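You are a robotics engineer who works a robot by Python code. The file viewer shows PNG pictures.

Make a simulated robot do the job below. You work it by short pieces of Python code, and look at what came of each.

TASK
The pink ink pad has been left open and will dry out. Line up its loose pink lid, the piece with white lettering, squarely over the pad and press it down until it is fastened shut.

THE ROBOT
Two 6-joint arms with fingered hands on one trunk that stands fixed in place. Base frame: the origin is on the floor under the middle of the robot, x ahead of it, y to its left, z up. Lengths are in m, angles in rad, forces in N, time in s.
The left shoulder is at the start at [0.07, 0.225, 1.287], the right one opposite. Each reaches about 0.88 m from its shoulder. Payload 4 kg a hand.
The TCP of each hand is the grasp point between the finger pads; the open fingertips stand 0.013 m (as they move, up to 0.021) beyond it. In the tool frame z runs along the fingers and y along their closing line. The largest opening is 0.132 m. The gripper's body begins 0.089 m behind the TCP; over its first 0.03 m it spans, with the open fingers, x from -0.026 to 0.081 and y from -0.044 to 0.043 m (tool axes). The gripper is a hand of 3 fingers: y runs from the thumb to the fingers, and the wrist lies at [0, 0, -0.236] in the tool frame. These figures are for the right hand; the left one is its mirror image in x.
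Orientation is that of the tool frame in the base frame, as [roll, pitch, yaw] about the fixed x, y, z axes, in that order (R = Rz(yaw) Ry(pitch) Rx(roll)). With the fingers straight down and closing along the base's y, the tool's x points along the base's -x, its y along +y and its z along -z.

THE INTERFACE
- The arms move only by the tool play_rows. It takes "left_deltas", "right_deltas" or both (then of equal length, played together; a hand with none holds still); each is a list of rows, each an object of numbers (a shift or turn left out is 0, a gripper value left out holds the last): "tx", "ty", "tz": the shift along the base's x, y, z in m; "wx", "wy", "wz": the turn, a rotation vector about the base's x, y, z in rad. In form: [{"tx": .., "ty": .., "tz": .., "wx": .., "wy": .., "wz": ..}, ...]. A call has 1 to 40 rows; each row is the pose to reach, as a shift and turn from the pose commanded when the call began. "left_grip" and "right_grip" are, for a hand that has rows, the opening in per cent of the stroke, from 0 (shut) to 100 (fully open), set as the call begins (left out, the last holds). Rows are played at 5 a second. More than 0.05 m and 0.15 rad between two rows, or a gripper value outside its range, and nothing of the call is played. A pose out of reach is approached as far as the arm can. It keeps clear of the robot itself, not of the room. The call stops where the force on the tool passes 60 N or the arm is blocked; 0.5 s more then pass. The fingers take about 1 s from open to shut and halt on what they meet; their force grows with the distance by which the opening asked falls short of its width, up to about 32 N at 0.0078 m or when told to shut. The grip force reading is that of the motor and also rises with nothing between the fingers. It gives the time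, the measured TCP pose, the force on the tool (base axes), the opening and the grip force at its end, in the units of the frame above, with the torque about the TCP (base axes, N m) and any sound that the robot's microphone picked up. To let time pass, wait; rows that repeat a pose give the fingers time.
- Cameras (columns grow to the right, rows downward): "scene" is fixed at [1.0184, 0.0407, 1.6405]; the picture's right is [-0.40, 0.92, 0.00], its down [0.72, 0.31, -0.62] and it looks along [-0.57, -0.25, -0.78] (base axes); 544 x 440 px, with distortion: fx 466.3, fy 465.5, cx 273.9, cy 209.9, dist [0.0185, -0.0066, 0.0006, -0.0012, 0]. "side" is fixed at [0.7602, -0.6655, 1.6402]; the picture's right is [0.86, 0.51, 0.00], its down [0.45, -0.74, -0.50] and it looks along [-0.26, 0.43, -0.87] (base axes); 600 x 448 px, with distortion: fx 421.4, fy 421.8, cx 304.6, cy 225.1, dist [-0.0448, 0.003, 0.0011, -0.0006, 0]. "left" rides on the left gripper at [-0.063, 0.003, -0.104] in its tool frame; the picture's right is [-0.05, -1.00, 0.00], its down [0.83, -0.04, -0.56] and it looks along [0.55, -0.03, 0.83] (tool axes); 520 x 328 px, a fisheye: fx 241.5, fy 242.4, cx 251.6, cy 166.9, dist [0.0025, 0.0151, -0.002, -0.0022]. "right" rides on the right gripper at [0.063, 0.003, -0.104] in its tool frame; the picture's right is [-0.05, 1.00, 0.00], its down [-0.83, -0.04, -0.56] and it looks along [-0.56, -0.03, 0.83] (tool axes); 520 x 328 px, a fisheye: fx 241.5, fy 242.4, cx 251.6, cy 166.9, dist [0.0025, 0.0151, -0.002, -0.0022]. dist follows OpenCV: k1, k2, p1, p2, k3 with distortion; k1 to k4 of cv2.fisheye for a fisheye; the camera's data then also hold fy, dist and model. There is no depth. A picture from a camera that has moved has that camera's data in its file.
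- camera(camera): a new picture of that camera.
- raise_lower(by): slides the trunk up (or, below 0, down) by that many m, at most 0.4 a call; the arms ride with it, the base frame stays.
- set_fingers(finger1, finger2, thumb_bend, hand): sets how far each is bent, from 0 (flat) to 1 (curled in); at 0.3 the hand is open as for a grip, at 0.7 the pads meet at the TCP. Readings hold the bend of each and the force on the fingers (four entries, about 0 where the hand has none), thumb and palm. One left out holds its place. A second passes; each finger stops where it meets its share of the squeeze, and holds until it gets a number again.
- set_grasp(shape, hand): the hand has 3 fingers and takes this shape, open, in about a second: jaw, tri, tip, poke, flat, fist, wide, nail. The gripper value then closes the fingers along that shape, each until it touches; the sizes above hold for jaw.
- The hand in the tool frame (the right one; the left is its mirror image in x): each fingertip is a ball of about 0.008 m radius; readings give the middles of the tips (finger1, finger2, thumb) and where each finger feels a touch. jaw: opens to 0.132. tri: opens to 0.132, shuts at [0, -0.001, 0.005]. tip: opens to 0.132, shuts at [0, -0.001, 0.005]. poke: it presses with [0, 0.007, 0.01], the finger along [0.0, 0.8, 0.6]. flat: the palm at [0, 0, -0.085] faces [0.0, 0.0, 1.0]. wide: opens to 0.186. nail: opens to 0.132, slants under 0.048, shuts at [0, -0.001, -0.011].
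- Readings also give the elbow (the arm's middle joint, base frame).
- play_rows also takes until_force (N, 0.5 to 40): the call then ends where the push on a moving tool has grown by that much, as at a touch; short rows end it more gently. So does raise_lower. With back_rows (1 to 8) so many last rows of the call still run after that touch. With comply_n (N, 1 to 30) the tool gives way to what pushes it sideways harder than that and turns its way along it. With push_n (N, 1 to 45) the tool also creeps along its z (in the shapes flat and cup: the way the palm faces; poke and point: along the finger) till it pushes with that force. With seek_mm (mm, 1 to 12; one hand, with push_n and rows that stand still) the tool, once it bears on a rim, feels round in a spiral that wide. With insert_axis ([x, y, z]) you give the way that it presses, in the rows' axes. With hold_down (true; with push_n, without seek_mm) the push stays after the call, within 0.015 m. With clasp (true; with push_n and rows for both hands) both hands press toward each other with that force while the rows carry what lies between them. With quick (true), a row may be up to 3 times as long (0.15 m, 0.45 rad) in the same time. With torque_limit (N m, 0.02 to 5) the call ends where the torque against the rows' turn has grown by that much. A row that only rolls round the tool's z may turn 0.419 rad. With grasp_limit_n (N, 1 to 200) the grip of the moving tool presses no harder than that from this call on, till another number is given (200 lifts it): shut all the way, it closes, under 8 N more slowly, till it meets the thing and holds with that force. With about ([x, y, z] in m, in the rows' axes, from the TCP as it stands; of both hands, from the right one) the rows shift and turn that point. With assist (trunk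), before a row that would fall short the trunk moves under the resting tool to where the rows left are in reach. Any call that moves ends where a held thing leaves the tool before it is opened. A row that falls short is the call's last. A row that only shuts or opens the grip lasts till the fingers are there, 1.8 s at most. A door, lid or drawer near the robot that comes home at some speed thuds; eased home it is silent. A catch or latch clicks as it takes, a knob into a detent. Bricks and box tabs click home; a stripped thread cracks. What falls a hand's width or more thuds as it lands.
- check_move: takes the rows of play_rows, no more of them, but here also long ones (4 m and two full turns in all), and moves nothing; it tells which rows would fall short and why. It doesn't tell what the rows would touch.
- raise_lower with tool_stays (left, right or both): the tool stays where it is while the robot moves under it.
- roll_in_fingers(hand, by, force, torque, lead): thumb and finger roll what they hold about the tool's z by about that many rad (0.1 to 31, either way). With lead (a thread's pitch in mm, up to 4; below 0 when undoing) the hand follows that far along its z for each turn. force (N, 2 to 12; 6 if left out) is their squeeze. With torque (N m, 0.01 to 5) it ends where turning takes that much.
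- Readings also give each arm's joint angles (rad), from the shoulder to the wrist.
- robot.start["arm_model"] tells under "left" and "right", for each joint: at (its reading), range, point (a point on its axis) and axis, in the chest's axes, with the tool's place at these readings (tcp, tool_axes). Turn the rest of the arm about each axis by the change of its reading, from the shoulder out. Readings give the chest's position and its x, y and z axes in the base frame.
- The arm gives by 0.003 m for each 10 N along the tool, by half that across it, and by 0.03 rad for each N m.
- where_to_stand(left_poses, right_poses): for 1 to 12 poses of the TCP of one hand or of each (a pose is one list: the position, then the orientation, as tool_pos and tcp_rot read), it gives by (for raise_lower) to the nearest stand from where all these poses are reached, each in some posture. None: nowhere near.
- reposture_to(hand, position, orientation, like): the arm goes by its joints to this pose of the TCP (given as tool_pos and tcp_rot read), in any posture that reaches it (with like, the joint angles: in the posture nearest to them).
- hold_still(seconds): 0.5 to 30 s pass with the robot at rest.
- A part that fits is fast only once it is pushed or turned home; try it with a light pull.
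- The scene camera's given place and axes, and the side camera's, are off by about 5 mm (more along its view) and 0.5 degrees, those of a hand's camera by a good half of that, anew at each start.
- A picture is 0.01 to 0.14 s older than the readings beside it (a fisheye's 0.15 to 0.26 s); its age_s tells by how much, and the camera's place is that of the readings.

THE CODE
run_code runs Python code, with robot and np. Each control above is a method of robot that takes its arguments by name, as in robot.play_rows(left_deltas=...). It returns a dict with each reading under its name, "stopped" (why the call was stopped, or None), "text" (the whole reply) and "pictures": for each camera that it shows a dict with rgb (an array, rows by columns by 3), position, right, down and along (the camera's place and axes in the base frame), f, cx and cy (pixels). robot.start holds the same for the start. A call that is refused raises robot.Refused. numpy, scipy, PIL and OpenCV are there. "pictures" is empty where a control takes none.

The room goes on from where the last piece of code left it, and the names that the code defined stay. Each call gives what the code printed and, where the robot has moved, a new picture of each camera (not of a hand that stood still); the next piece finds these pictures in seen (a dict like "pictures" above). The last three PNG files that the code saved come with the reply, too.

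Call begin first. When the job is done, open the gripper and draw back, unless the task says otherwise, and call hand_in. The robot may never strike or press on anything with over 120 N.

Request:
begin()

```text
The code runs in /workdir/runs/start0.
time: 0.0
left_tool_pos: [0.5457, 0.2254, 0.9423]
left_tcp_rot: [3.14, 0.0, 3.141]
left_contact_force: [-0.7, 0.0, -0.4]
left_moment: [-0.02, 0.0, 0.0]
left_opening: 0.1321
left_gripper_force: 0.0
left_shape: jaw
left_bend: [0.3, 0.3, 0.3]
left_finger forces: [0.0, 0.1, 0.0, 0.0, 0.1, 0.0]
left_fingertips: [[-0.0118, 0.0737, 0.0046], [0.012, 0.0738, 0.0047], [0.0002, -0.0745, 0.0042]]
left_joint angles: [2.206, 0.0, 0.0, 1.712, 0.002, -0.475, 1.569]
left_elbow: [0.3476, 0.2237, 1.4553]
right_tool_pos: [0.4146, -0.4759, 0.9333]
right_tcp_rot: [-3.14, 0.001, -3.141]
right_contact_force: [-0.4, -0.6, 0.3]
right_moment: [-0.02, 0.02, 0.0]
right_opening: 0.1321
right_gripper_force: 0.0
right_shape: jaw
right_bend: [0.3, 0.3, 0.3]
right_finger forces: [0.0, 0.0, 0.0, 0.0, 0.1, 0.0]
right_fingertips: [[0.0116, 0.074, 0.005], [-0.0127, 0.0734, 0.0045], [0.0006, -0.0753, 0.0043]]
right_joint angles: [2.8, 1.552, 0.0, 1.894, 1.466, 1.223, 1.916]
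right_elbow: [0.1003, -0.5497, 1.2826]
trunk travel left (down, up): [-0.82, 0.02]
chest position: [0.024, -0.0002, 1.2874]
chest axes: [[0.9998, -0.0001, -0.0191], [0.0001, 1.0, 0.0001], [0.0191, -0.0001, 0.9998]]
at 0 s; pictures: scene, right, left, side
```

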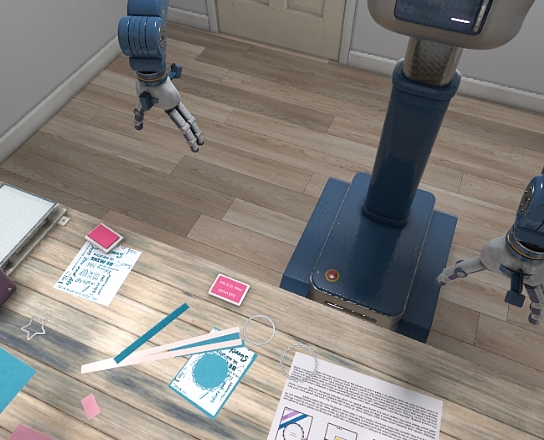

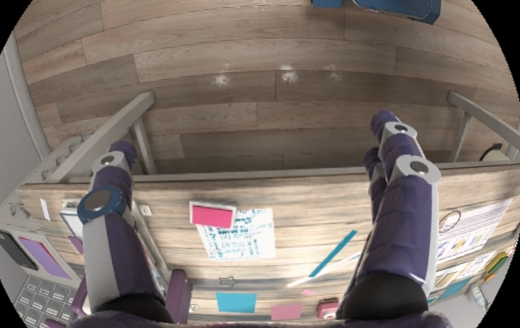

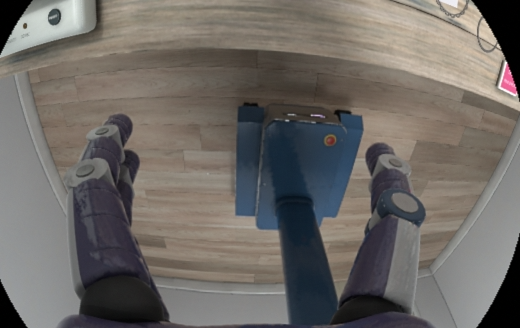

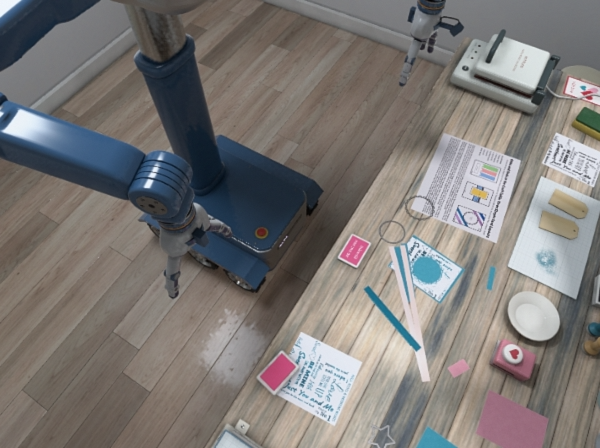

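```python
import numpy as np, cv2
from PIL import Image
print(robot.start.keys())
P=robot.start['pictures']
for k,v in P.items():
    print(k,{a:(b if a!='rgb' else b.shape) for a,b in v.items()})
def crop(p,box,s,name):
    im=Image.fromarray(p['rgb']).crop(box)
    im=im.resize((im.width*s,im.height*s),Image.BICUBIC); im.save(name)
crop(P['scene'],(60,200,280,330),5,'a.png')
crop(P['side'],(230,210,410,420),5,'b.png')
print(robot.start['arm_model'])
```

```text
dict_keys(['stopped', 'text', 'time', 'left_tool_pos', 'left_tcp_rot', 'left_contact_force', 'left_moment', 'left_opening', 'left_gripper_force', 'left_shape', 'left_bend', 'left_finger forces', 'left_fingertips', 'left_joint angles', 'left_elbow', 'right_tool_pos', 'right_tcp_rot', 'right_contact_force', 'right_moment', 'right_opening', 'right_gripper_force', 'right_shape', 'right_bend', 'right_finger forces', 'right_fingertips', 'right_joint angles', 'right_elbow', 'trunk travel left (down, up)', 'chest position', 'chest axes', 'pictures', 'arm_model'])
scene {'position': array([1.0184, 0.0407, 1.6405]), 'right': array([-0.3992,  0.9169,  0.    ]), 'down': array([ 0.7171,  0.3122, -0.6231]), 'along': array([-0.5713, -0.2487, -0.7821]), 'f': 466.3, 'cx': 273.9, 'cy': 209.9, 'fy': 465.5, 'dist': array([ 0.0185, -0.0066,  0.0006, -0.0012,  0.    ]), 'model': 'radial', 'age_s': 0.058, 'rgb': (440, 544, 3)}
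right {'position': array([ 0.3527, -0.473 ,  1.0378]), 'right': array([ 0.052 ,  0.9986, -0.0027]), 'down': array([ 0.8303, -0.0417,  0.5558]), 'along': array([ 0.5549, -0.0311, -0.8314]), 'f': 241.5, 'cx': 251.6, 'cy': 166.9, 'fy': 242.4, 'dist': array([ 0.0025,  0.0151, -0.002 , -0.0022]), 'model': 'fisheye', 'age_s': 0.182, 'rgb': (328, 520, 3)}
left {'position': array([0.6105, 0.2277, 1.0474]), 'right': array([ 5.260e-02, -9.986e-01, -9.000e-04]), 'down': array([-0.8308, -0.0442,  0.5547]), 'along': array([-0.5539, -0.0284, -0.832 ]), 'f': 241.5, 'cx': 251.6, 'cy': 166.9, 'fy': 242.4, 'dist': array([ 0.0025,  0.0151, -0.002 , -0.0022]), 'model': 'fisheye', 'age_s': 0.225, 'rgb': (328, 520, 3)}
side {'position': array([ 0.7602, -0.6655,  1.6402]), 'right': array([0.8581, 0.5136, 0.    ]), 'down': array([ 0.4454, -0.7441, -0.498 ]), 'along': array([-0.2557,  0.4273, -0.8672]), 'f': 421.4, 'cx': 304.6, 'cy': 225.1, 'fy': 421.8, 'dist': array([-0.0448,  0.003 ,  0.0011, -0.0006,  0.    ]), 'model': 'radial', 'age_s': 0.059, 'rgb': (448, 600, 3)}
{'left': {'at': [2.20592, 0.00017, 0.0, 1.71234, 0.00157, -0.4749, 1.56888], 'range': [[-1.15192, 2.96706], [-0.40143, 2.56563], [0.0, 0.0], [0.03491, 2.51327], [-2.86234, 2.86234], [-2.00713, 2.00713], [-3.00197, 3.00197]], 'point': [[0.0454, 0.1551, 0.0013], [0.0454, 0.2251, 0.0013], [0.1222, 0.2251, 0.0602], [0.3196, 0.2251, 0.1738], [0.3956, 0.2251, 0.1], [0.5015, 0.2251, -0.0881], [0.5036, 0.2251, -0.1431]], 'axis': [[0.0, -1.0, 0.0001], [-0.6085, 0.0, 0.7935], [0.0, 0.0, 0.0], [-0.0001, 1.0, -0.0002], [-0.4906, 0.0001, 0.8714], [0.0015, -1.0, 0.0009], [-0.0378, 0.0009, 0.9993]], 'slides': [False, False, False, False, False, False, False], 'tcp': [0.5104, 0.2249, -0.3243], 'tool_axes': [[-0.9993, 0.0004, -0.0378], [0.0004, 1.0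, -0.0009], [0.0378, -0.0009, -0.9993]]}, 'right': {'at': [2.79916, 1.5516, 0.0, 1.89333, 1.4666, 1.22295, 1.91602], 'range': [[-1.15192, 2.96706], [-0.40143, 2.56563], [0.0, 0.0], [0.03491, 2.51327], [-2.86234, 2.86234], [-2.00713, 2.00713], [-3.00197, 3.00197]], 'point': [[0.0454, -0.1549, 0.0013], [0.0454, -0.2249, 0.0013], [0.046, -0.3217, 0.0031], [0.0758, -0.5474, -0.0023], [0.1762, -0.5437, -0.036], [0.3699, -0.4753, -0.1023], [0.372, -0.4754, -0.1572]], 'axis': [[0.0, -1.0, 0.0001], [0.9482, 0.0, -0.3177], [0.0, 0.0, 0.0], [0.3176, 0.0193, 0.948], [0.8974, 0.3169, -0.3071], [-0.3377, 0.9411, -0.0157], [0.0388, -0.0027, -0.9992]], 'slides': [False, False, False, False, False, False, False], 'tcp': [0.3791, -0.4759, -0.3384], 'tool_axes': [[-0.9992, 0.0004, -0.0389], [0.0006, 1.0, -0.0027], [0.0388, -0.0027, -0.9992]]}}
at 0 s; pictures: a.png, b.png
```

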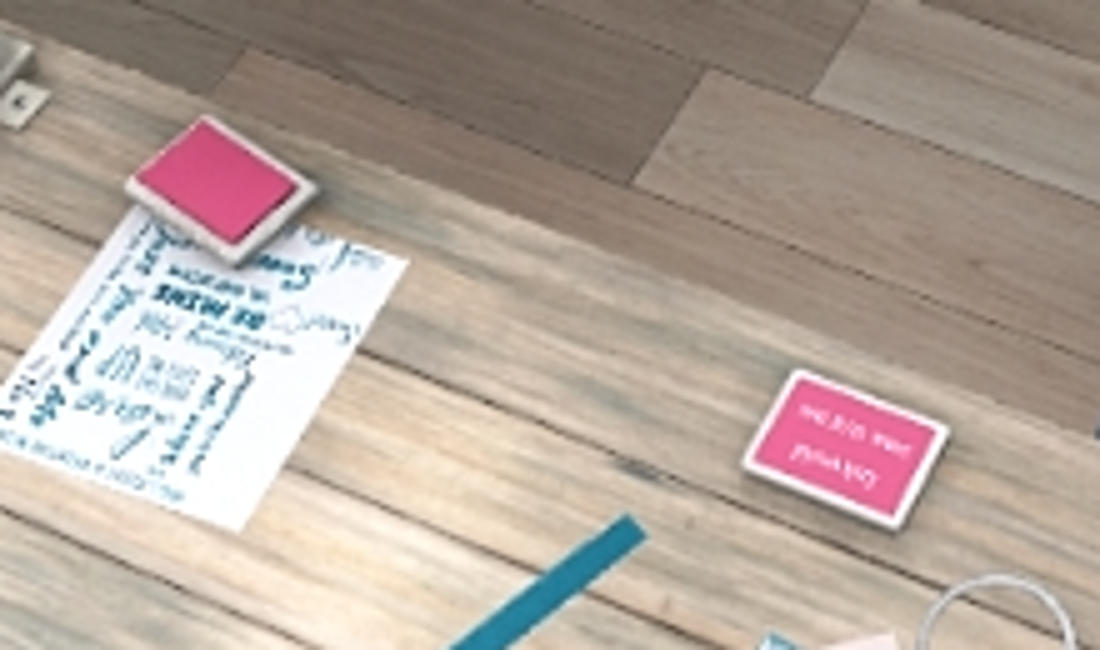

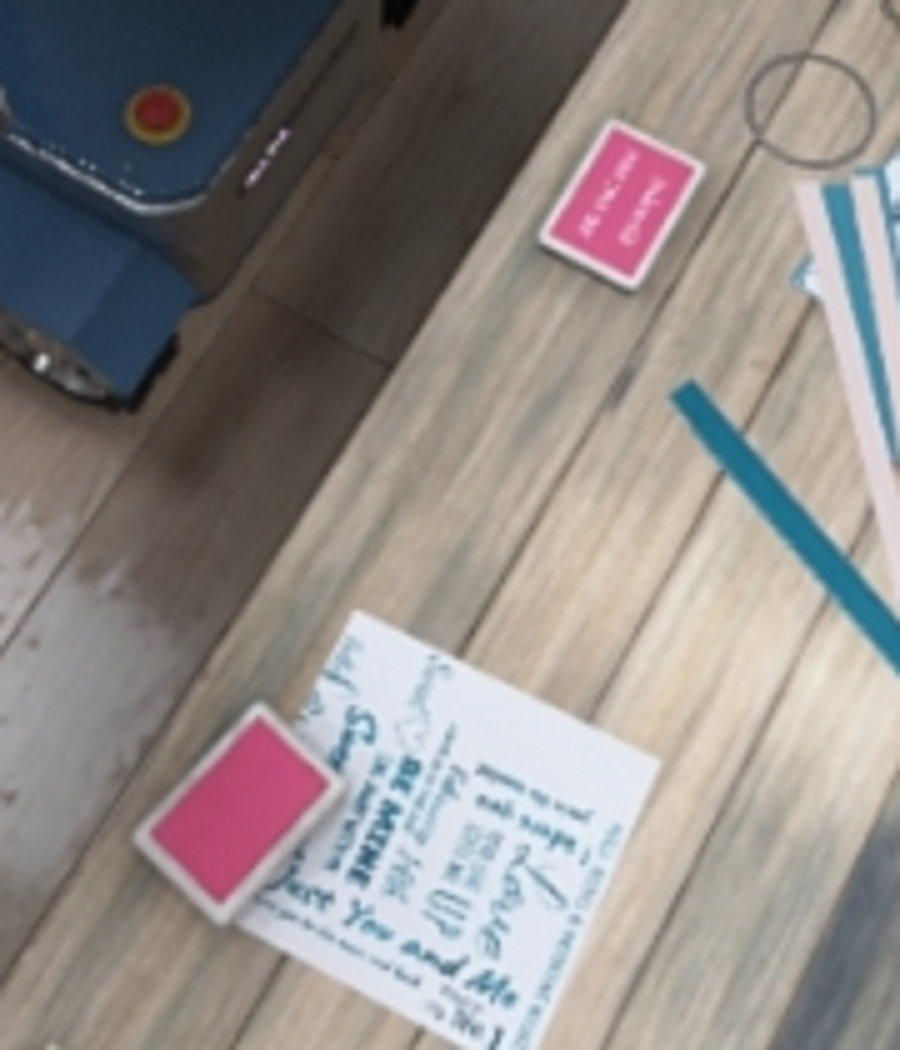

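```python
from scipy.spatial.transform import Rotation as Rot
def Kof(p): return np.array([[p['f'],0,p['cx']],[0,p['fy'],p['cy']],[0,0,1.]])
def Rof(p): return np.array([p['right'],p['down'],p['along']]).T
def ray(p,uv):
    uv=np.array(uv,float).reshape(-1,1,2)
    if p['model']=='fisheye': n=cv2.fisheye.undistortPoints(uv,Kof(p),np.array(p['dist']))
    else: n=cv2.undistortPoints(uv,Kof(p),np.array(p['dist']))
    n=n.reshape(-1,2); d=np.c_[n,np.ones(len(n))]@Rof(p).T
    return d/np.linalg.norm(d,axis=1)[:,None]
def proj(p,X):
    X=np.array(X,float).reshape(-1,3); c=(X-p['position'])@Rof(p)
    if p['model']=='fisheye':
        r=np.hypot(c[:,0],c[:,1]); th=np.arctan2(r,c[:,2]); k=p['dist']
        td=th*(1+k[0]*th**2+k[1]*th**4+k[2]*th**6+k[3]*th**8)
        return np.c_[p['f']*td*c[:,0]/r+p['cx'],p['fy']*td*c[:,1]/r+p['cy']]
    u,_=cv2.projectPoints(c.reshape(-1,1,3),np.zeros(3),np.zeros(3),Kof(p),np.array(p['dist']))
    return u.reshape(-1,2)
def onz(p,uv,z):
    d=ray(p,uv); t=(z-p['position'][2])/d[:,2]; return p['position']+d*t[:,None]
def tri(obs):
    A=np.zeros((3,3));b=np.zeros(3)
    for p,uv in obs:
        d=ray(p,uv)[0]; M=np.eye(3)-np.outer(d,d); A+=M;b+=M@p['position']
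    X=np.linalg.solve(A,b)
    return X,[np.round(proj(p,X)[0]-np.array(uv),1) for p,uv in obs]
np.set_printoptions(precision=4,suppress=True,linewidth=160)
def c2(uv,o,s): return (np.array(uv,float)+.5)/s-.5+np.array(o)
sc=lambda uv:c2(uv,(60,200),5); sd=lambda uv:c2(uv,(230,210),5)
print('lid')
for a,b in [((797,368),(540,240)),((950,425),(612,119)),((900,528),(706,165)),((742,465),(634,290))]:
    print(tri([(P['scene'],sc(a)),(P['side'],sd(b))]))
print('pad felt')
for a,b in [((203,120),(150,832)),((298,185),(258,715)),((234,244),(331,785)),((136,179),(221,904))]:
    print(tri([(P['scene'],sc(a)),(P['side'],sd(b))]))
print('paper')
for a,b in [((410,260),(355,610)),((241,531),(659,762)),((630,514),(670,398))]:
    print(tri([(P['scene'],sc(a)),(P['side'],sd(b))]))
```

```text
lid
(array([ 0.6055, -0.2724,  0.7826]), [array([-3.1,  3.3]), array([-2.4, -3.4])])
(array([ 0.6047, -0.201 ,  0.7834]), [array([-3. ,  3.4]), array([-2.3, -3.2])])
(array([ 0.6536, -0.1997,  0.7815]), [array([-2.9,  3.2]), array([-2.2, -2.9])])
(array([ 0.6537, -0.2723,  0.7809]), [array([-3. ,  3.1]), array([-2.3, -3.1])])
pad felt
(array([ 0.5997, -0.5772,  0.7901]), [array([-3. ,  2.5]), array([-2.5, -3.7])])
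(array([ 0.6116, -0.5175,  0.7885]), [array([-2.9,  2.5]), array([-2.4, -3.4])])
(array([ 0.6498, -0.5253,  0.7881]), [array([-3.5,  2.9]), array([-2.8, -3.9])])
(array([ 0.6378, -0.5853,  0.789 ]), [array([-3.1,  2.5]), array([-2.5, -3.7])])
paper
(array([ 0.62  , -0.4577,  0.7746]), [array([-3.1,  2.9]), array([-2.5, -3.6])])
(array([ 0.7571, -0.448 ,  0.7731]), [array([-3.6,  2.9]), array([-2.7, -3.5])])
(array([ 0.6893, -0.3065,  0.7737]), [array([-3.5,  3.4]), array([-2.7, -3.5])])
at 0 s; pictures: none, as the robot has not moved
```

```python
last=robot.start
def RR(rpy): return Rot.from_euler('xyz',rpy)
def pose(r=None,h='right'):
    r=r or last
    return np.array(r[h+'_tool_pos']),RR(r[h+'_tcp_rot'])
def Rdown(yaw=0,tilt=None):
    R=Rot.from_euler('z',yaw)*RR([np.pi,0,np.pi])
    return R
def rows_to(pos,R=None,step=0.03,astep=0.1,h='right',hold=0):
    p0,R0=pose(h=h)
    dp=np.array(pos)-p0
    w=np.zeros(3) if R is None else (R*R0.inv()).as_rotvec()
    n=int(max(1,np.ceil(np.linalg.norm(dp)/step),np.ceil(np.linalg.norm(w)/astep)))
    rows=[dict(zip(['tx','ty','tz','wx','wy','wz'],map(float,np.r_[dp,w]*(i+1)/n))) for i in range(n)]
    return rows+[rows[-1]]*hold
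def show(r,h='right'):
    print('t',r['time'],'stop',r['stopped'],'pos',r[h+'_tool_pos'],'rot',r[h+'_tcp_rot'],'F',r[h+'_contact_force'],'M',r[h+'_moment'],'open',r[h+'_opening'],'gf',r[h+'_gripper_force'])
def go(pos,R=None,step=0.03,astep=0.1,h='right',hold=0,**kw):
    global last
    r=robot.play_rows(**{h+'_deltas':rows_to(pos,R,step,astep,h,hold)},**kw)
    last=r; show(r,h); return r
views=[]
def snap(name=None,cam='right'):
    r=robot.camera(camera=cam); p=r['pictures'][cam]; p=dict(p); p['tcp']=pose(); views.append(p)
    if name: crop(p,(0,0,p['rgb'].shape[1],p['rgb'].shape[0]),2,name)
    return p
print(robot.check_move(right_deltas=rows_to([0.60,-0.55,0.90],Rdown(0)))['text'])
r=go([0.60,-0.55,0.90],Rdown(0),hold=2)
print(r['text'])
p=snap('a.png')
```

```text
right hand would fall short: row 6, 7 (row 6: joint 4 at its end (1 is at the shoulder); short by 0.007 m and 0.0 rad; another posture of the arm reaches the last pose; with assist the robot looks for a place from which the rows are in reach)
right fingertips at the last pose, as now bent (base frame): [[0.569, -0.481, 0.902], [0.593, -0.481, 0.902], [0.58, -0.63, 0.903]]
t 1.9 stop None pos [0.5478, -0.5413, 0.9125] rot [3.136, -0.004, -3.138] F [0.5, 0.6, 0.3] M [-0.04, 0.0, -0.01] open 0.1322 gf 0.0
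time: 1.9
left_tool_pos: [0.5453, 0.225, 0.9426]
left_tcp_rot: [3.14, -0.002, 3.141]
left_contact_force: [-0.1, -0.5, -0.9]
left_moment: [-0.02, -0.04, -0.03]
left_opening: 0.1321
left_gripper_force: 0.1
left_shape: jaw
left_bend: [0.3, 0.3, 0.3]
left_finger forces: [0.1, 0.1, 0.1, 0.1, 0.1, 0.0]
left_fingertips: [[-0.0118, 0.0737, 0.0046], [0.012, 0.0738, 0.0047], [0.0002, -0.0745, 0.0042]]
left_joint angles: [2.208, 0.0, 0.0, 1.716, 0.002, -0.475, 1.569]
left_elbow: [0.3476, 0.2237, 1.4553]
right_tool_pos: [0.5478, -0.5413, 0.9125]
right_tcp_rot: [3.136, -0.004, -3.138]
right_contact_force: [0.5, 0.6, 0.3]
right_moment: [-0.04, 0.0, -0.01]
right_opening: 0.1322
right_gripper_force: 0.0
right_shape: jaw
right_bend: [0.3, 0.3, 0.3]
right_finger forces: [0.1, 0.1, 0.1, 0.0, 0.0, 0.1]
right_fingertips: [[0.0116, 0.074, 0.005], [-0.0127, 0.0734, 0.0045], [0.0006, -0.0753, 0.0043]]
right_joint angles: [2.002, 0.719, 0.0, 1.143, 2.765, 0.787, 1.164]
right_elbow: [0.3064, -0.4392, 1.3606]
right hand out of reach, approached as far as the arm can: row 6 (row 6: joint 4 at its end (1 is at the shoulder); short by 0.008 m and 0.0 rad)
right joints allow a turn about the tool's z of: [1.745, -4.014]
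trunk travel left (down, up): [-0.82, 0.02]
chest position: [0.0243, -0.0006, 1.2874]
chest axes: [[0.9998, -0.0002, -0.0194], [0.0002, 1.0, 0.0004], [0.0194, -0.0004, 0.9998]]
at 2 s; pictures: scene, right, side, a.png
```

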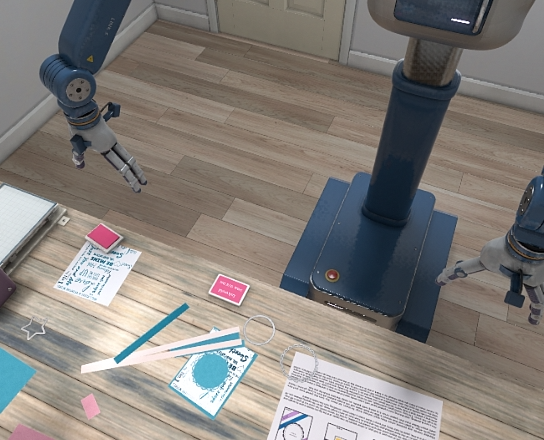

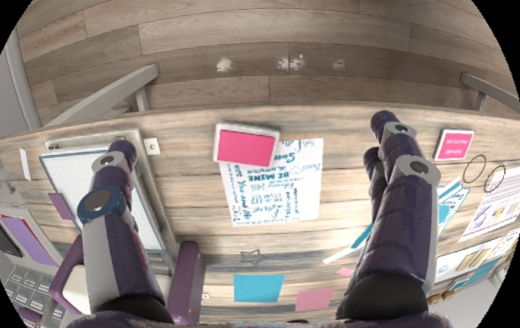

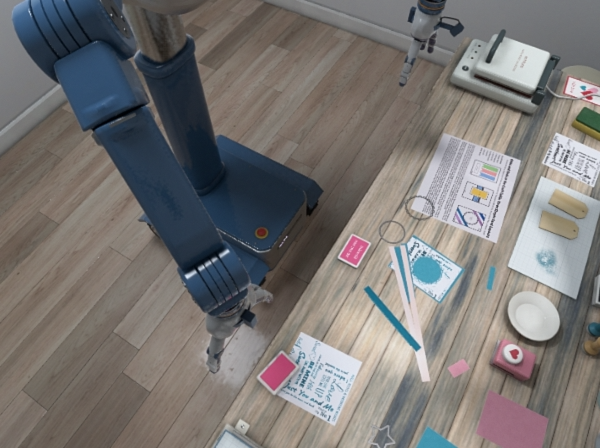

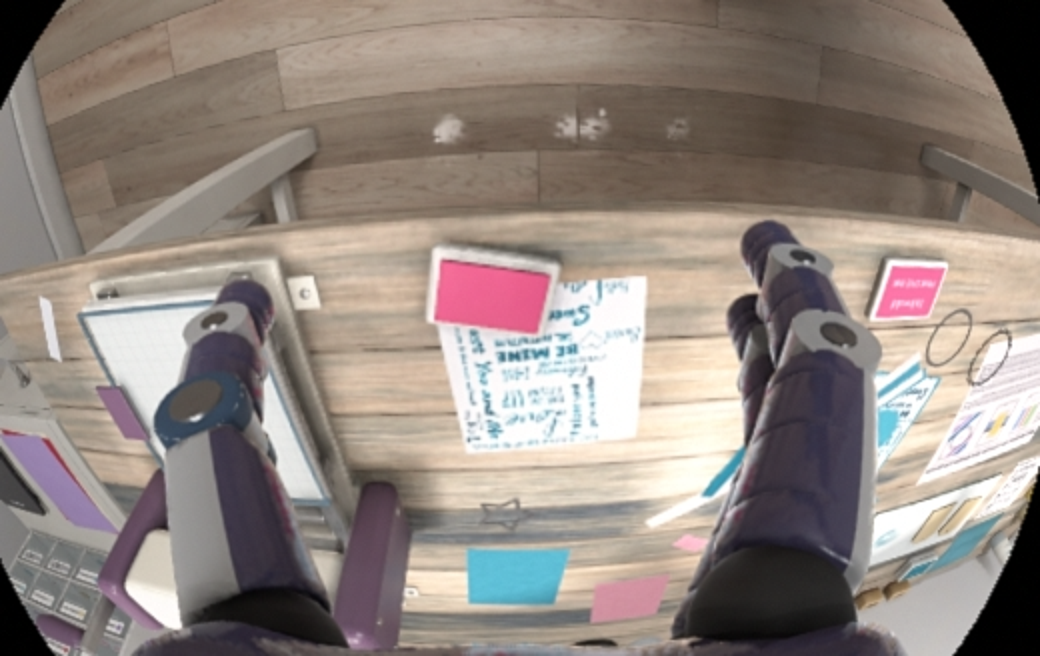

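```python
from scipy.optimize import least_squares
AM=robot.start['arm_model']['right']
def fk(q,r=None,dz=0):
    r=r or last
    R=np.eye(3);t=np.zeros(3)
    for i in range(7):
        a=np.array(AM['axis'][i]);pt=np.array(AM['point'][i])
        if np.linalg.norm(a)<.5: continue
        Ri=Rot.from_rotvec(a/np.linalg.norm(a)*(q[i]-AM['at'][i])).as_matrix()
        t=t+R@(pt-Ri@pt);R=R@Ri
    p=R@np.array(AM['tcp'])+t; Rt=R@np.array(AM['tool_axes']).T
    C=np.array(r['chest axes']).T
    return C@p+np.array(r['chest position'])+[0,0,dz], C@Rt
print(fk(last['right_joint angles']))
def ik(pos,R,q0,dz=0):
    idx=[0,1,3,4,5,6]
    def f(x):
        q=np.zeros(7);q[idx]=x;p,Rt=fk(q,dz=dz)
        return np.r_[p-pos,0.3*(Rot.from_matrix(Rt)*R.inv()).as_rotvec()]
    s=least_squares(f,np.array(q0)[idx]); q=np.zeros(7);q[idx]=s.x
    return q,np.linalg.norm(s.fun)
q0=[2.0,.7,0,1.14,-.4,-.8,-2]
for dz in (0,-.1):
  for yaw in (0,-1.57,1.57):
    for pos in ([.63,-.236,.785],[.63,-.236,.86],[.625,-.55,.79],[.625,-.55,.87]):
        print(dz,yaw,pos,*ik(np.array(pos),Rdown(yaw),q0,dz))
```

```text
(array([ 0.531 , -0.5412,  0.9244]), array([[-0.9998, -0.0042,  0.0172],
       [-0.0042,  1.    ,  0.0062],
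       [-0.0173,  0.0061, -0.9998]]))
0 0 [0.63, -0.236, 0.785] [ 1.4821  0.0179  0.      0.716   0.0018 -0.766  -1.5903] 1.3118289306723931e-12
0 0 [0.63, -0.236, 0.86] [ 1.7309  0.0199  0.      0.9865 -0.0052 -0.7442 -1.587 ] 3.264286181305321e-14
0 0 [0.625, -0.55, 0.79] [ 1.2232  0.486   0.      0.1871  0.1829 -1.0004 -2.119 ] 0.041815261249077314
0 0 [0.625, -0.55, 0.87] [ 1.3566  0.5086  0.      0.1871  0.1116 -1.1573 -2.1107] 0.02028738430171874
0 -1.57 [0.63, -0.236, 0.785] [ 1.4819  0.0179  0.      0.7153  0.0019 -0.7663 -0.0202] 1.1602759086660223e-12
0 -1.57 [0.63, -0.236, 0.86] [ 1.7307  0.0198  0.      0.986  -0.0051 -0.7444 -0.0169] 1.3914606530398575e-14
0 -1.57 [0.625, -0.55, 0.79] [ 1.2232  0.4859  0.      0.1871  0.1829 -1.0004 -0.5489] 0.041836642769858254
0 -1.57 [0.625, -0.55, 0.87] [ 1.3567  0.5085  0.      0.1871  0.1117 -1.1572 -0.5407] 0.020309721999109843
0 1.57 [0.63, -0.236, 0.785] [ 1.4819  0.018   0.      0.7155  0.0018 -0.7663 -3.1603] 2.2943800483140397e-12
0 1.57 [0.63, -0.236, 0.86] [ 1.7307  0.02    0.      0.9862 -0.0053 -0.7444 -3.157 ] 1.38444068449152e-13
0 1.57 [0.625, -0.55, 0.79] [ 1.2232  0.486   0.      0.1871  0.1828 -1.0003 -3.689 ] 0.04186504228448727
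0 1.57 [0.625, -0.55, 0.87] [ 1.3567  0.5087  0.      0.1871  0.1116 -1.1572 -3.6808] 0.020339391586906654
-0.1 0 [0.63, -0.236, 0.785] [ 1.8005  0.0205  0.      1.0453 -0.0073 -0.7551 -1.5857] 6.468231481063904e-14
-0.1 0 [0.63, -0.236, 0.86] [ 1.9859  0.0218  0.      1.1633 -0.0124 -0.8225 -1.5826] 2.123416632509235e-12
-0.1 0 [0.625, -0.55, 0.79] [ 1.3911  0.5132  0.      0.1871  0.0934 -1.1955 -2.1088] 0.016114480330144888
-0.1 0 [0.625, -0.55, 0.87] [ 1.5322  0.5265  0.      0.1871  0.0197 -1.3413 -2.1015] 0.004274183713396593
-0.1 -1.57 [0.63, -0.236, 0.785] [ 1.8003  0.0204  0.      1.0448 -0.0072 -0.7552 -0.0157] 2.1240777710811905e-14
-0.1 -1.57 [0.63, -0.236, 0.86] [ 1.9858  0.0217  0.      1.1629 -0.0123 -0.8226 -0.0126] 7.629142776064203e-13
-0.1 -1.57 [0.625, -0.55, 0.79] [ 1.3911  0.5131  0.      0.1871  0.0935 -1.1954 -0.5387] 0.0161369881184526
-0.1 -1.57 [0.625, -0.55, 0.87] [ 1.5322  0.5264  0.      0.1871  0.0198 -1.3412 -0.5315] 0.004297133910665167
-0.1 1.57 [0.63, -0.236, 0.785] [ 1.8004  0.0206  0.      1.0449 -0.0074 -0.7552 -3.1558] 2.9679912043504517e-13
-0.1 1.57 [0.63, -0.236, 0.86] [ 1.9858  0.022   0.      1.163  -0.0126 -0.8226 -3.1526] 8.806209377666885e-12
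-0.1 1.57 [0.625, -0.55, 0.79] [ 1.3912  0.5132  0.      0.1871  0.0934 -1.1953 -3.6788] 0.016166883646783013
-0.1 1.57 [0.625, -0.55, 0.87] [ 1.5322  0.5265  0.      0.1871  0.0197 -1.3411 -3.6716] 0.004327617133728612
at 2 s; pictures: none, as the robot has not moved
```

```python
_fk=fk
def fk(q,r=None,dz=0):
    p,R=_fk(q,r,dz); E=Rot.from_euler('y',0.0194).as_matrix(); return E@p,E@R
print(fk(last['right_joint angles']))
def P6(pos,R): return list(map(float,pos))+list(map(float,R.as_euler('xyz')))
for zs in ([.79],[.79,.83],[.79,.87]):
    try: print(zs,robot.where_to_stand(right_poses=[P6([.625,-.55,z],Rdown(-.2)) for z in zs]+[P6([.63,-.236,.785],Rdown(0))])['text'])
    except Exception as e: print(e)
for dz in (-.1,-.15,-.2,-.25):
    for pos in ([.63,-.236,.785],[.625,-.55,.79],[.625,-.55,.83],[.625,-.55,.87]):
        print(dz,pos,*ik(np.array(pos),Rdown(-.2),q0,dz))
```

```text
(array([ 0.5488, -0.5412,  0.914 ]), array([[-0.9999, -0.0041, -0.0022],
       [-0.0042,  1.    ,  0.0062],
       [ 0.0021,  0.0062, -0.9999]]))
[0.79] by: None
[0.79, 0.83] by: None
[0.79, 0.87] by: None
-0.1 [0.63, -0.236, 0.785] [ 1.8878  0.0224  0.      1.2005 -0.0111 -0.6677 -1.3838] 1.4333337909700292e-11
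-0.1 [0.625, -0.55, 0.79] [ 1.4061  0.5308  0.      0.1872  0.0985 -1.2246 -1.9279] 0.000545656018627052
-0.1 [0.625, -0.55, 0.83] [ 1.6611  0.5556  0.      0.5043 -0.0416 -1.1268 -1.9077] 1.6764696231846115e-10
-0.1 [0.625, -0.55, 0.87] [ 1.7975  0.5714  0.      0.6112 -0.1231 -1.1374 -1.8807] 2.282589108186904e-13
-0.15 [0.63, -0.236, 0.785] [ 2.011   0.0234  0.      1.2727 -0.015  -0.7187 -1.3811] 1.2347938805792129e-10
-0.15 [0.625, -0.55, 0.79] [ 1.6907  0.5581  0.      0.5234 -0.0589 -1.1331 -1.9019] 5.359854548484655e-11
-0.15 [0.625, -0.55, 0.83] [ 1.8194  0.5723  0.      0.6166 -0.1353 -1.1511 -1.8759] 2.3582582354536783e-13
-0.15 [0.625, -0.55, 0.87] [ 1.9207  0.5802  0.      0.6609 -0.1926 -1.1954 -1.8548] 6.369702145336727e-14
-0.2 [0.63, -0.236, 0.785] [ 2.1228  0.024   0.      1.3157 -0.0176 -0.7875 -1.3793] 1.3016443423529218e-12
-0.2 [0.625, -0.55, 0.79] [ 1.8399  0.5728  0.      0.6196 -0.1464 -1.166  -1.8716] 1.948787568727148e-13
-0.2 [0.625, -0.55, 0.83] [ 1.9359  0.5792  0.      0.6552 -0.1994 -1.2148 -1.8524] 2.2497284438141936e-13
-0.2 [0.625, -0.55, 0.87] [ 2.0107  0.5791  0.      0.6551 -0.2355 -1.2813 -1.8409] 7.965627602063081e-12
-0.25 [0.63, -0.236, 0.785] [ 2.2228  0.0243  0.      1.3314 -0.0191 -0.8717 -1.3783] 1.1286988160446808e-11
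-0.25 [0.625, -0.55, 0.79] [ 1.9498  0.5777  0.      0.6472 -0.2051 -1.2351 -1.8505] 8.623775796073822e-13
-0.25 [0.625, -0.55, 0.83] [ 2.019   0.576   0.      0.6383 -0.2371 -1.3057 -1.8414] 3.870007227196453e-11
-0.25 [0.625, -0.55, 0.87] [ 2.0648  0.568   0.      0.5915 -0.2526 -1.3934 -1.8419] 4.991984398986629e-09
at 2 s; pictures: scene, side
```

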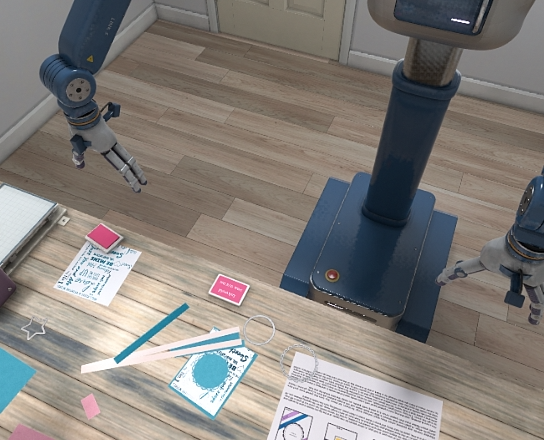

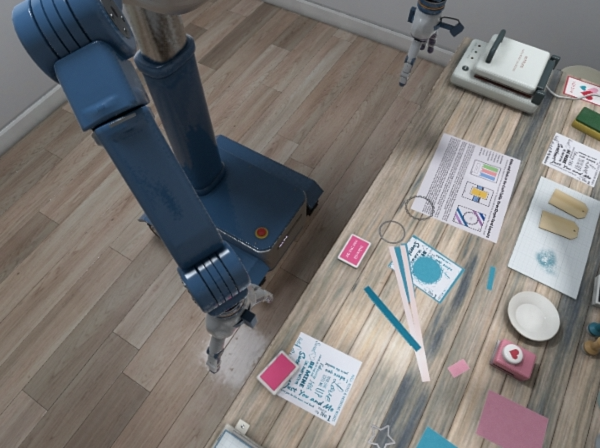

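```python
for x in (.615,.605,.595,.58):
    print(x,robot.where_to_stand(right_poses=[P6([x,-.55,z],Rdown(-.2)) for z in (.8,.85)])['text'])
r=go([0.46,-0.50,1.0],Rdown(0),hold=1); print(r['right_joint angles'])
q,e=ik(np.array([.56,-.36,1.0]),Rdown(0),q0); print(q,e)
r=robot.reposture_to(hand='right',position=[.56,-.36,1.0],orientation=[np.pi,0,np.pi],like=list(map(float,q))); last=r; print(r['text'])
```

```text
0.615 by: None
0.605 by: None
0.595 by: None
0.58 by: -0.2
t 3.6 stop None pos [0.4597, -0.4985, 0.9997] rot [-3.136, 0.003, 3.138] F [-0.1, -0.4, -0.5] M [-0.01, 0.03, -0.01] open 0.1322 gf 0.1
[2.698, 1.162, 0.0, 1.742, 1.887, 1.045, 1.759]
[ 2.3271  0.4086  0.      1.6145 -0.4287 -0.696  -1.5442] 6.360395484670537e-10
time: 9.0
left_tool_pos: [0.5452, 0.2236, 0.9425]
left_tcp_rot: [3.141, -0.002, 3.141]
left_contact_force: [0.1, 0.2, 0.0]
left_moment: [-0.01, 0.03, 0.02]
left_opening: 0.1321
left_gripper_force: 0.0
left_shape: jaw
left_bend: [0.3, 0.3, 0.3]
left_finger forces: [0.1, 0.0, 0.0, 0.0, 0.1, 0.0]
left_fingertips: [[-0.0118, 0.0737, 0.0046], [0.012, 0.0738, 0.0047], [0.0002, -0.0745, 0.0042]]
left_joint angles: [2.208, 0.0, 0.0, 1.716, 0.002, -0.475, 1.569]
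left_elbow: [0.3476, 0.2237, 1.4553]
right_tool_pos: [0.5608, -0.361, 1.0007]
right_tcp_rot: [3.139, -0.003, -3.139]
right_contact_force: [-0.7, -0.1, 1.0]
right_moment: [-0.03, -0.01, -0.03]
right_opening: 0.1322
right_gripper_force: 0.1
right_shape: jaw
right_bend: [0.3, 0.3, 0.3]
right_finger forces: [0.1, 0.0, 0.0, 0.0, 0.1, 0.1]
right_fingertips: [[0.0116, 0.074, 0.005], [-0.0127, 0.0734, 0.0045], [0.0006, -0.0753, 0.0043]]
right_joint angles: [2.321, 0.407, 0.0, 1.604, -0.419, -0.705, -1.555]
right_elbow: [0.3094, -0.3533, 1.4665]
trunk travel left (down, up): [-0.82, 0.02]
chest position: [0.0252, -0.0013, 1.2878]
chest axes: [[0.9998, -0.0002, -0.0191], [0.0002, 1.0, 0.0001], [0.0191, -0.0001, 0.9998]]
at 9 s; pictures: scene, right, side
```

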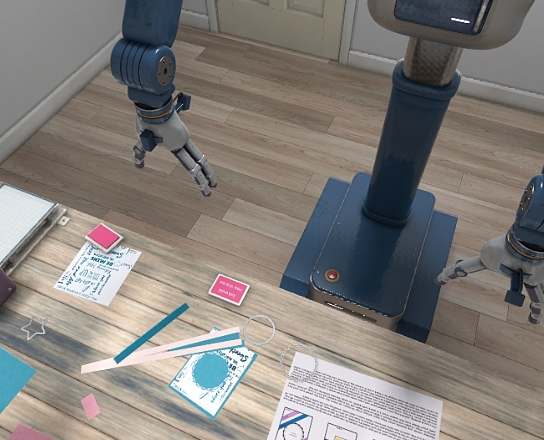

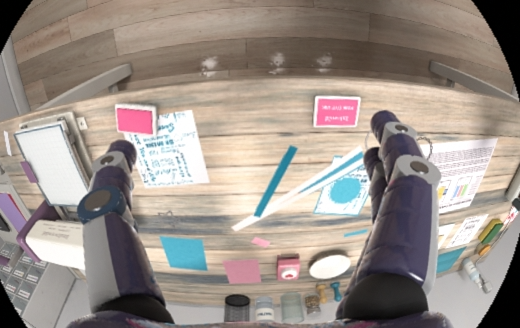

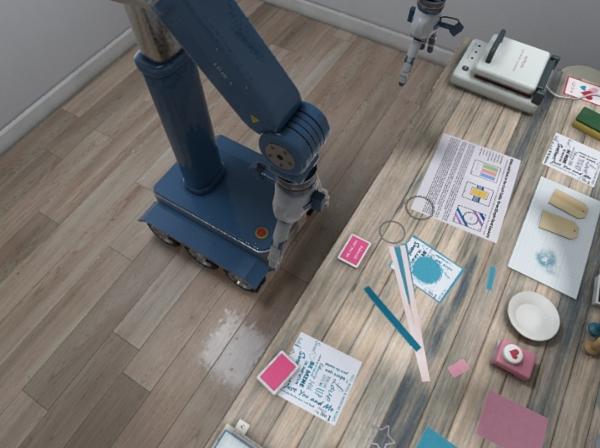

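```python
snap()
r=robot.raise_lower(by=-0.2,tool_stays='both'); last=r; print(r['text'])
print(fk(last['right_joint angles']))
for x in (.60,.615,.625,.635):
    print(x,robot.check_move(right_deltas=rows_to([x,-.55,.80],Rdown(-.2)))['text'])
```

```text
time: 12.6
left_tool_pos: [0.5454, 0.2233, 0.943]
left_tcp_rot: [3.141, -0.002, 3.141]
left_contact_force: [-0.3, 0.5, 0.5]
left_moment: [-0.02, -0.04, 0.02]
left_opening: 0.1321
left_gripper_force: 0.0
left_shape: jaw
left_bend: [0.3, 0.3, 0.3]
left_finger forces: [0.0, 0.0, 0.1, 0.1, 0.1, 0.0]
left_fingertips: [[-0.0118, 0.0737, 0.0046], [0.012, 0.0738, 0.0047], [0.0002, -0.0745, 0.0042]]
left_joint angles: [2.639, -0.002, 0.0, 1.71, 0.002, -0.911, 1.569]
left_elbow: [0.2546, 0.2238, 1.3538]
right_tool_pos: [0.5601, -0.3594, 1.0009]
right_tcp_rot: [-3.14, -0.004, -3.14]
right_contact_force: [-0.9, -0.4, 0.9]
right_moment: [0.0, 0.01, 0.01]
right_opening: 0.1322
right_gripper_force: 0.1
right_shape: jaw
right_bend: [0.3, 0.3, 0.3]
right_finger forces: [0.0, 0.0, 0.0, 0.0, 0.0, 0.1]
right_fingertips: [[0.0116, 0.074, 0.005], [-0.0127, 0.0734, 0.0045], [0.0006, -0.0753, 0.0043]]
right_joint angles: [2.669, 0.363, 0.0, 1.484, -0.349, -1.166, -1.606]
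right_elbow: [0.2349, -0.3389, 1.3452]
trunk travel left (down, up): [-0.62, 0.22]
chest position: [0.0206, -0.0002, 1.0874]
chest axes: [[0.9998, -0.0001, -0.0191], [0.0001, 1.0, 0.0001], [0.0191, -0.0001, 0.9998]]
(array([ 0.5565, -0.3602,  1.0009]), array([[-0.9999, -0.0017, -0.0057],
       [-0.0018,  1.    , -0.0004],
       [ 0.0056, -0.0004, -0.9999]]))
0.6 every row is in reach
right fingertips at the last pose, as now bent (base frame): [[0.603, -0.476, 0.794], [0.626, -0.48, 0.794], [0.585, -0.624, 0.795]]
0.615 every row is in reach
right fingertips at the last pose, as now bent (base frame): [[0.618, -0.476, 0.794], [0.641, -0.48, 0.794], [0.6, -0.624, 0.795]]
0.625 every row is in reach
right fingertips at the last pose, as now bent (base frame): [[0.628, -0.476, 0.794], [0.651, -0.48, 0.794], [0.61, -0.624, 0.795]]
0.635 right hand would fall short: row 10 (row 10: the arm is stretched; short by 0.014 m and 0.017 rad; no clear posture reaches the last pose from here; it does with the tool turned by [-0.052, -0.262, 0.0] rad about the base axes; with assist the robot looks for a place from which the rows are in reach)
right fingertips at the last pose, as now bent (base frame): [[0.638, -0.476, 0.794], [0.661, -0.48, 0.794], [0.62, -0.624, 0.795]]
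at 13 s; pictures: scene, side
```

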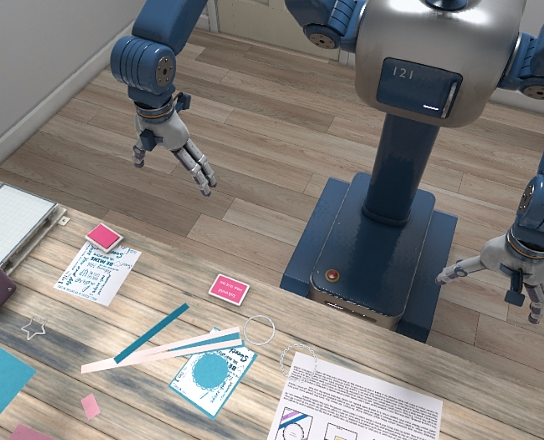

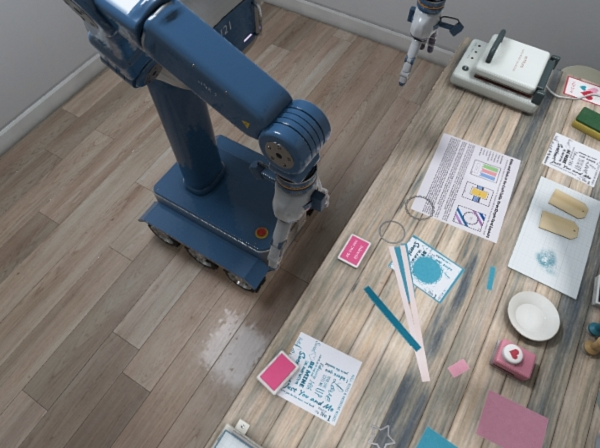

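```python
def look(pos,R,name=None):
    go(pos,R,hold=2); robot.hold_still(seconds=0.5)
    global last
    p=robot.camera(camera='right'); last={**last,**{k:v for k,v in p.items() if k.startswith('right_')}}
    p=dict(p['pictures']['right']); p['tcp']=pose(); views.append(p)
    if name: crop(p,(0,0,520,328),2,name)
    return p
look([.60,-.53,.89],Rdown(-.2))
look([.615,-.54,.835],Rdown(-.2),'a.png')
look([.54,-.55,.83],Rdown(-.2),'b.png')
look([.58,-.50,.835],Rdown(-.2),'c.png')
print(len(views))
```

```text
t 14.7 stop None pos [0.6001, -0.5309, 0.8891] rot [3.136, -0.002, 2.941] F [-0.4, 0.1, 0.3] M [-0.01, 0.01, -0.01] open 0.1322 gf 0.1
t 16.2 stop None pos [0.6132, -0.5401, 0.8346] rot [3.136, -0.002, 2.941] F [0.2, 0.1, 0.7] M [0.01, -0.05, -0.01] open 0.1322 gf 0.1
t 18.0 stop None pos [0.5414, -0.5492, 0.8293] rot [-3.135, 0.001, 2.942] F [0.6, 0.1, -0.1] M [-0.02, 0.0, -0.02] open 0.1322 gf 0.0
t 19.6 stop None pos [0.5801, -0.5009, 0.8346] rot [-3.138, 0.001, 2.944] F [0.4, 0.2, 0.1] M [0.02, 0.03, -0.02] open 0.1322 gf 0.1
6
at 20 s; pictures: scene, right, side, a.png, b.png, c.png
```

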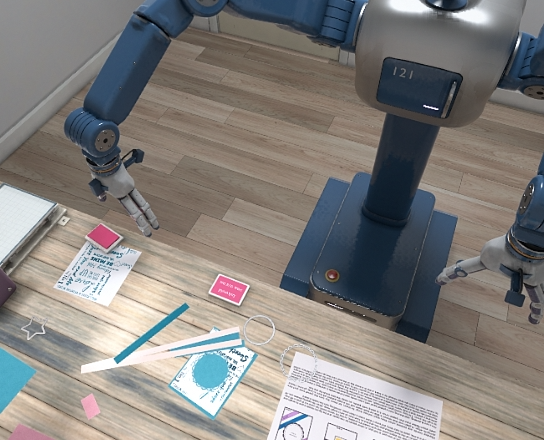

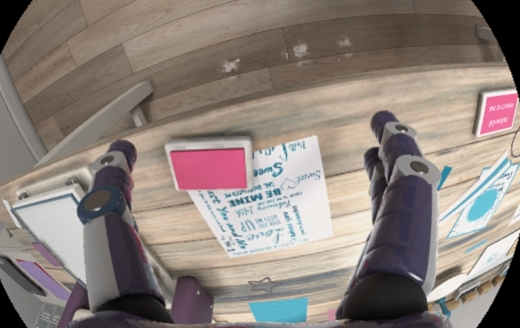

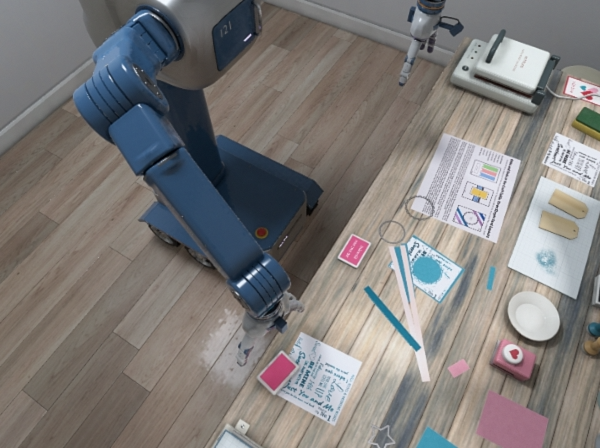

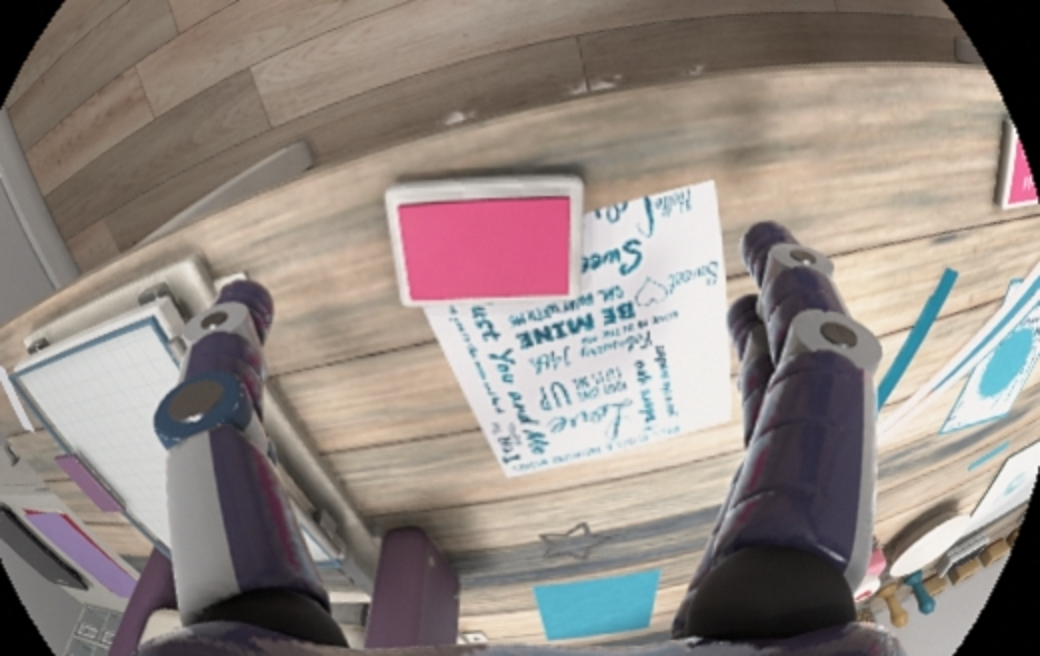

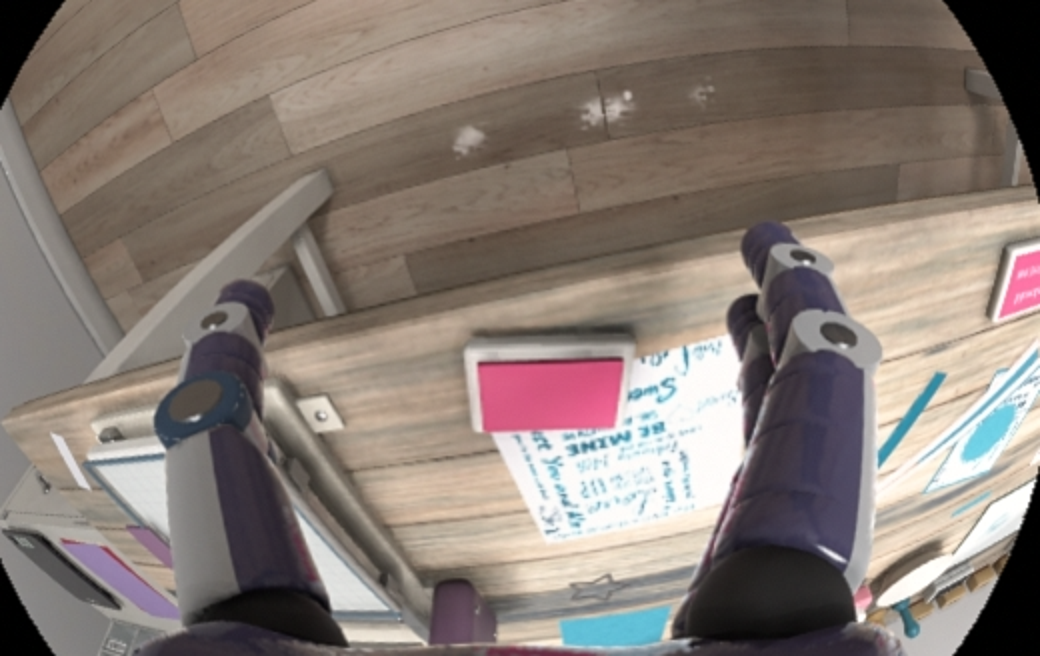

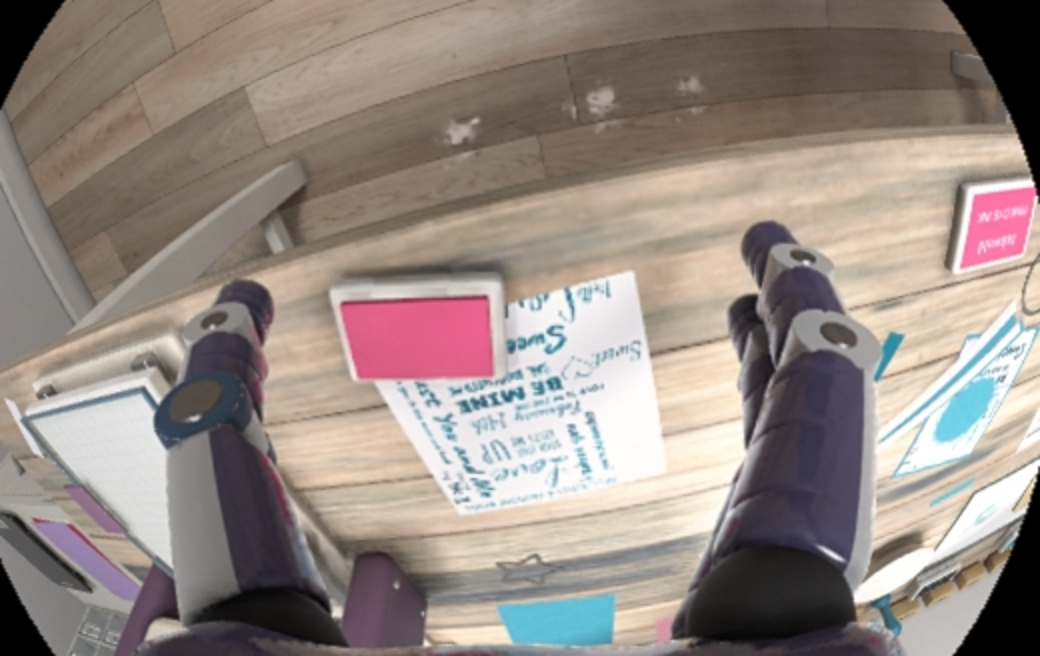

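```python
look([.60,-.40,.87],Rdown(0))
look([.625,-.236,.83],Rdown(0))
look([.54,-.236,.82],Rdown(0))
look([.58,-.28,.83],Rdown(0))
def montage(items,name,s=6):
    ims=[Image.fromarray(p['rgb']).crop(b).resize(((b[2]-b[0])*s,(b[3]-b[1])*s),Image.BICUBIC) for p,b in items]
    W=max(i.width for i in ims);H=sum(i.height for i in ims);M=Image.new('RGB',(W,H));y=0
    for i in ims: M.paste(i,(0,y));y+=i.height
    M.save(name)
def boxat(p,X,w=70,h=45):
    u=proj(p,X)[0]; return (int(u[0]-w),int(u[1]-h),int(u[0]+w),int(u[1]+h))
pad0=np.array([.623,-.551,.785]);lid0=np.array([.629,-.236,.78])
montage([(views[i],boxat(views[i],pad0)) for i in (3,4,5)],'a.png')
montage([(views[i],boxat(views[i],lid0)) for i in (7,8,9)],'b.png')
print([boxat(views[i],pad0) for i in (3,4,5)],[boxat(views[i],lid0) for i in (7,8,9)])
```

```text
t 21.6 stop None pos [0.6021, -0.3995, 0.8707] rot [3.137, 0.004, 3.14] F [0.2, 1.5, -0.1] M [0.0, -0.01, -0.03] open 0.1322 gf 0.1
t 24.1 stop None pos [0.6233, -0.2358, 0.8313] rot [-3.136, -0.002, 3.142] F [0.0, 0.1, 0.5] M [-0.02, 0.01, -0.03] open 0.1322 gf 0.0
t 25.8 stop None pos [0.5402, -0.2362, 0.8193] rot [3.138, 0.0, 3.141] F [-0.1, -0.7, 0.2] M [0.0, -0.01, 0.0] open 0.1322 gf 0.0
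t 27.5 stop None pos [0.5791, -0.2795, 0.8289] rot [-3.141, 0.002, 3.139] F [0.2, 0.7, 0.1] M [-0.04, 0.0, -0.03] open 0.1322 gf 0.0
[(168, 87, 308, 177), (204, 164, 344, 254), (133, 134, 273, 224)] [(182, 78, 322, 168), (187, 175, 327, 265), (239, 128, 379, 218)]
at 28 s; pictures: scene, right, side, a.png, b.png
```

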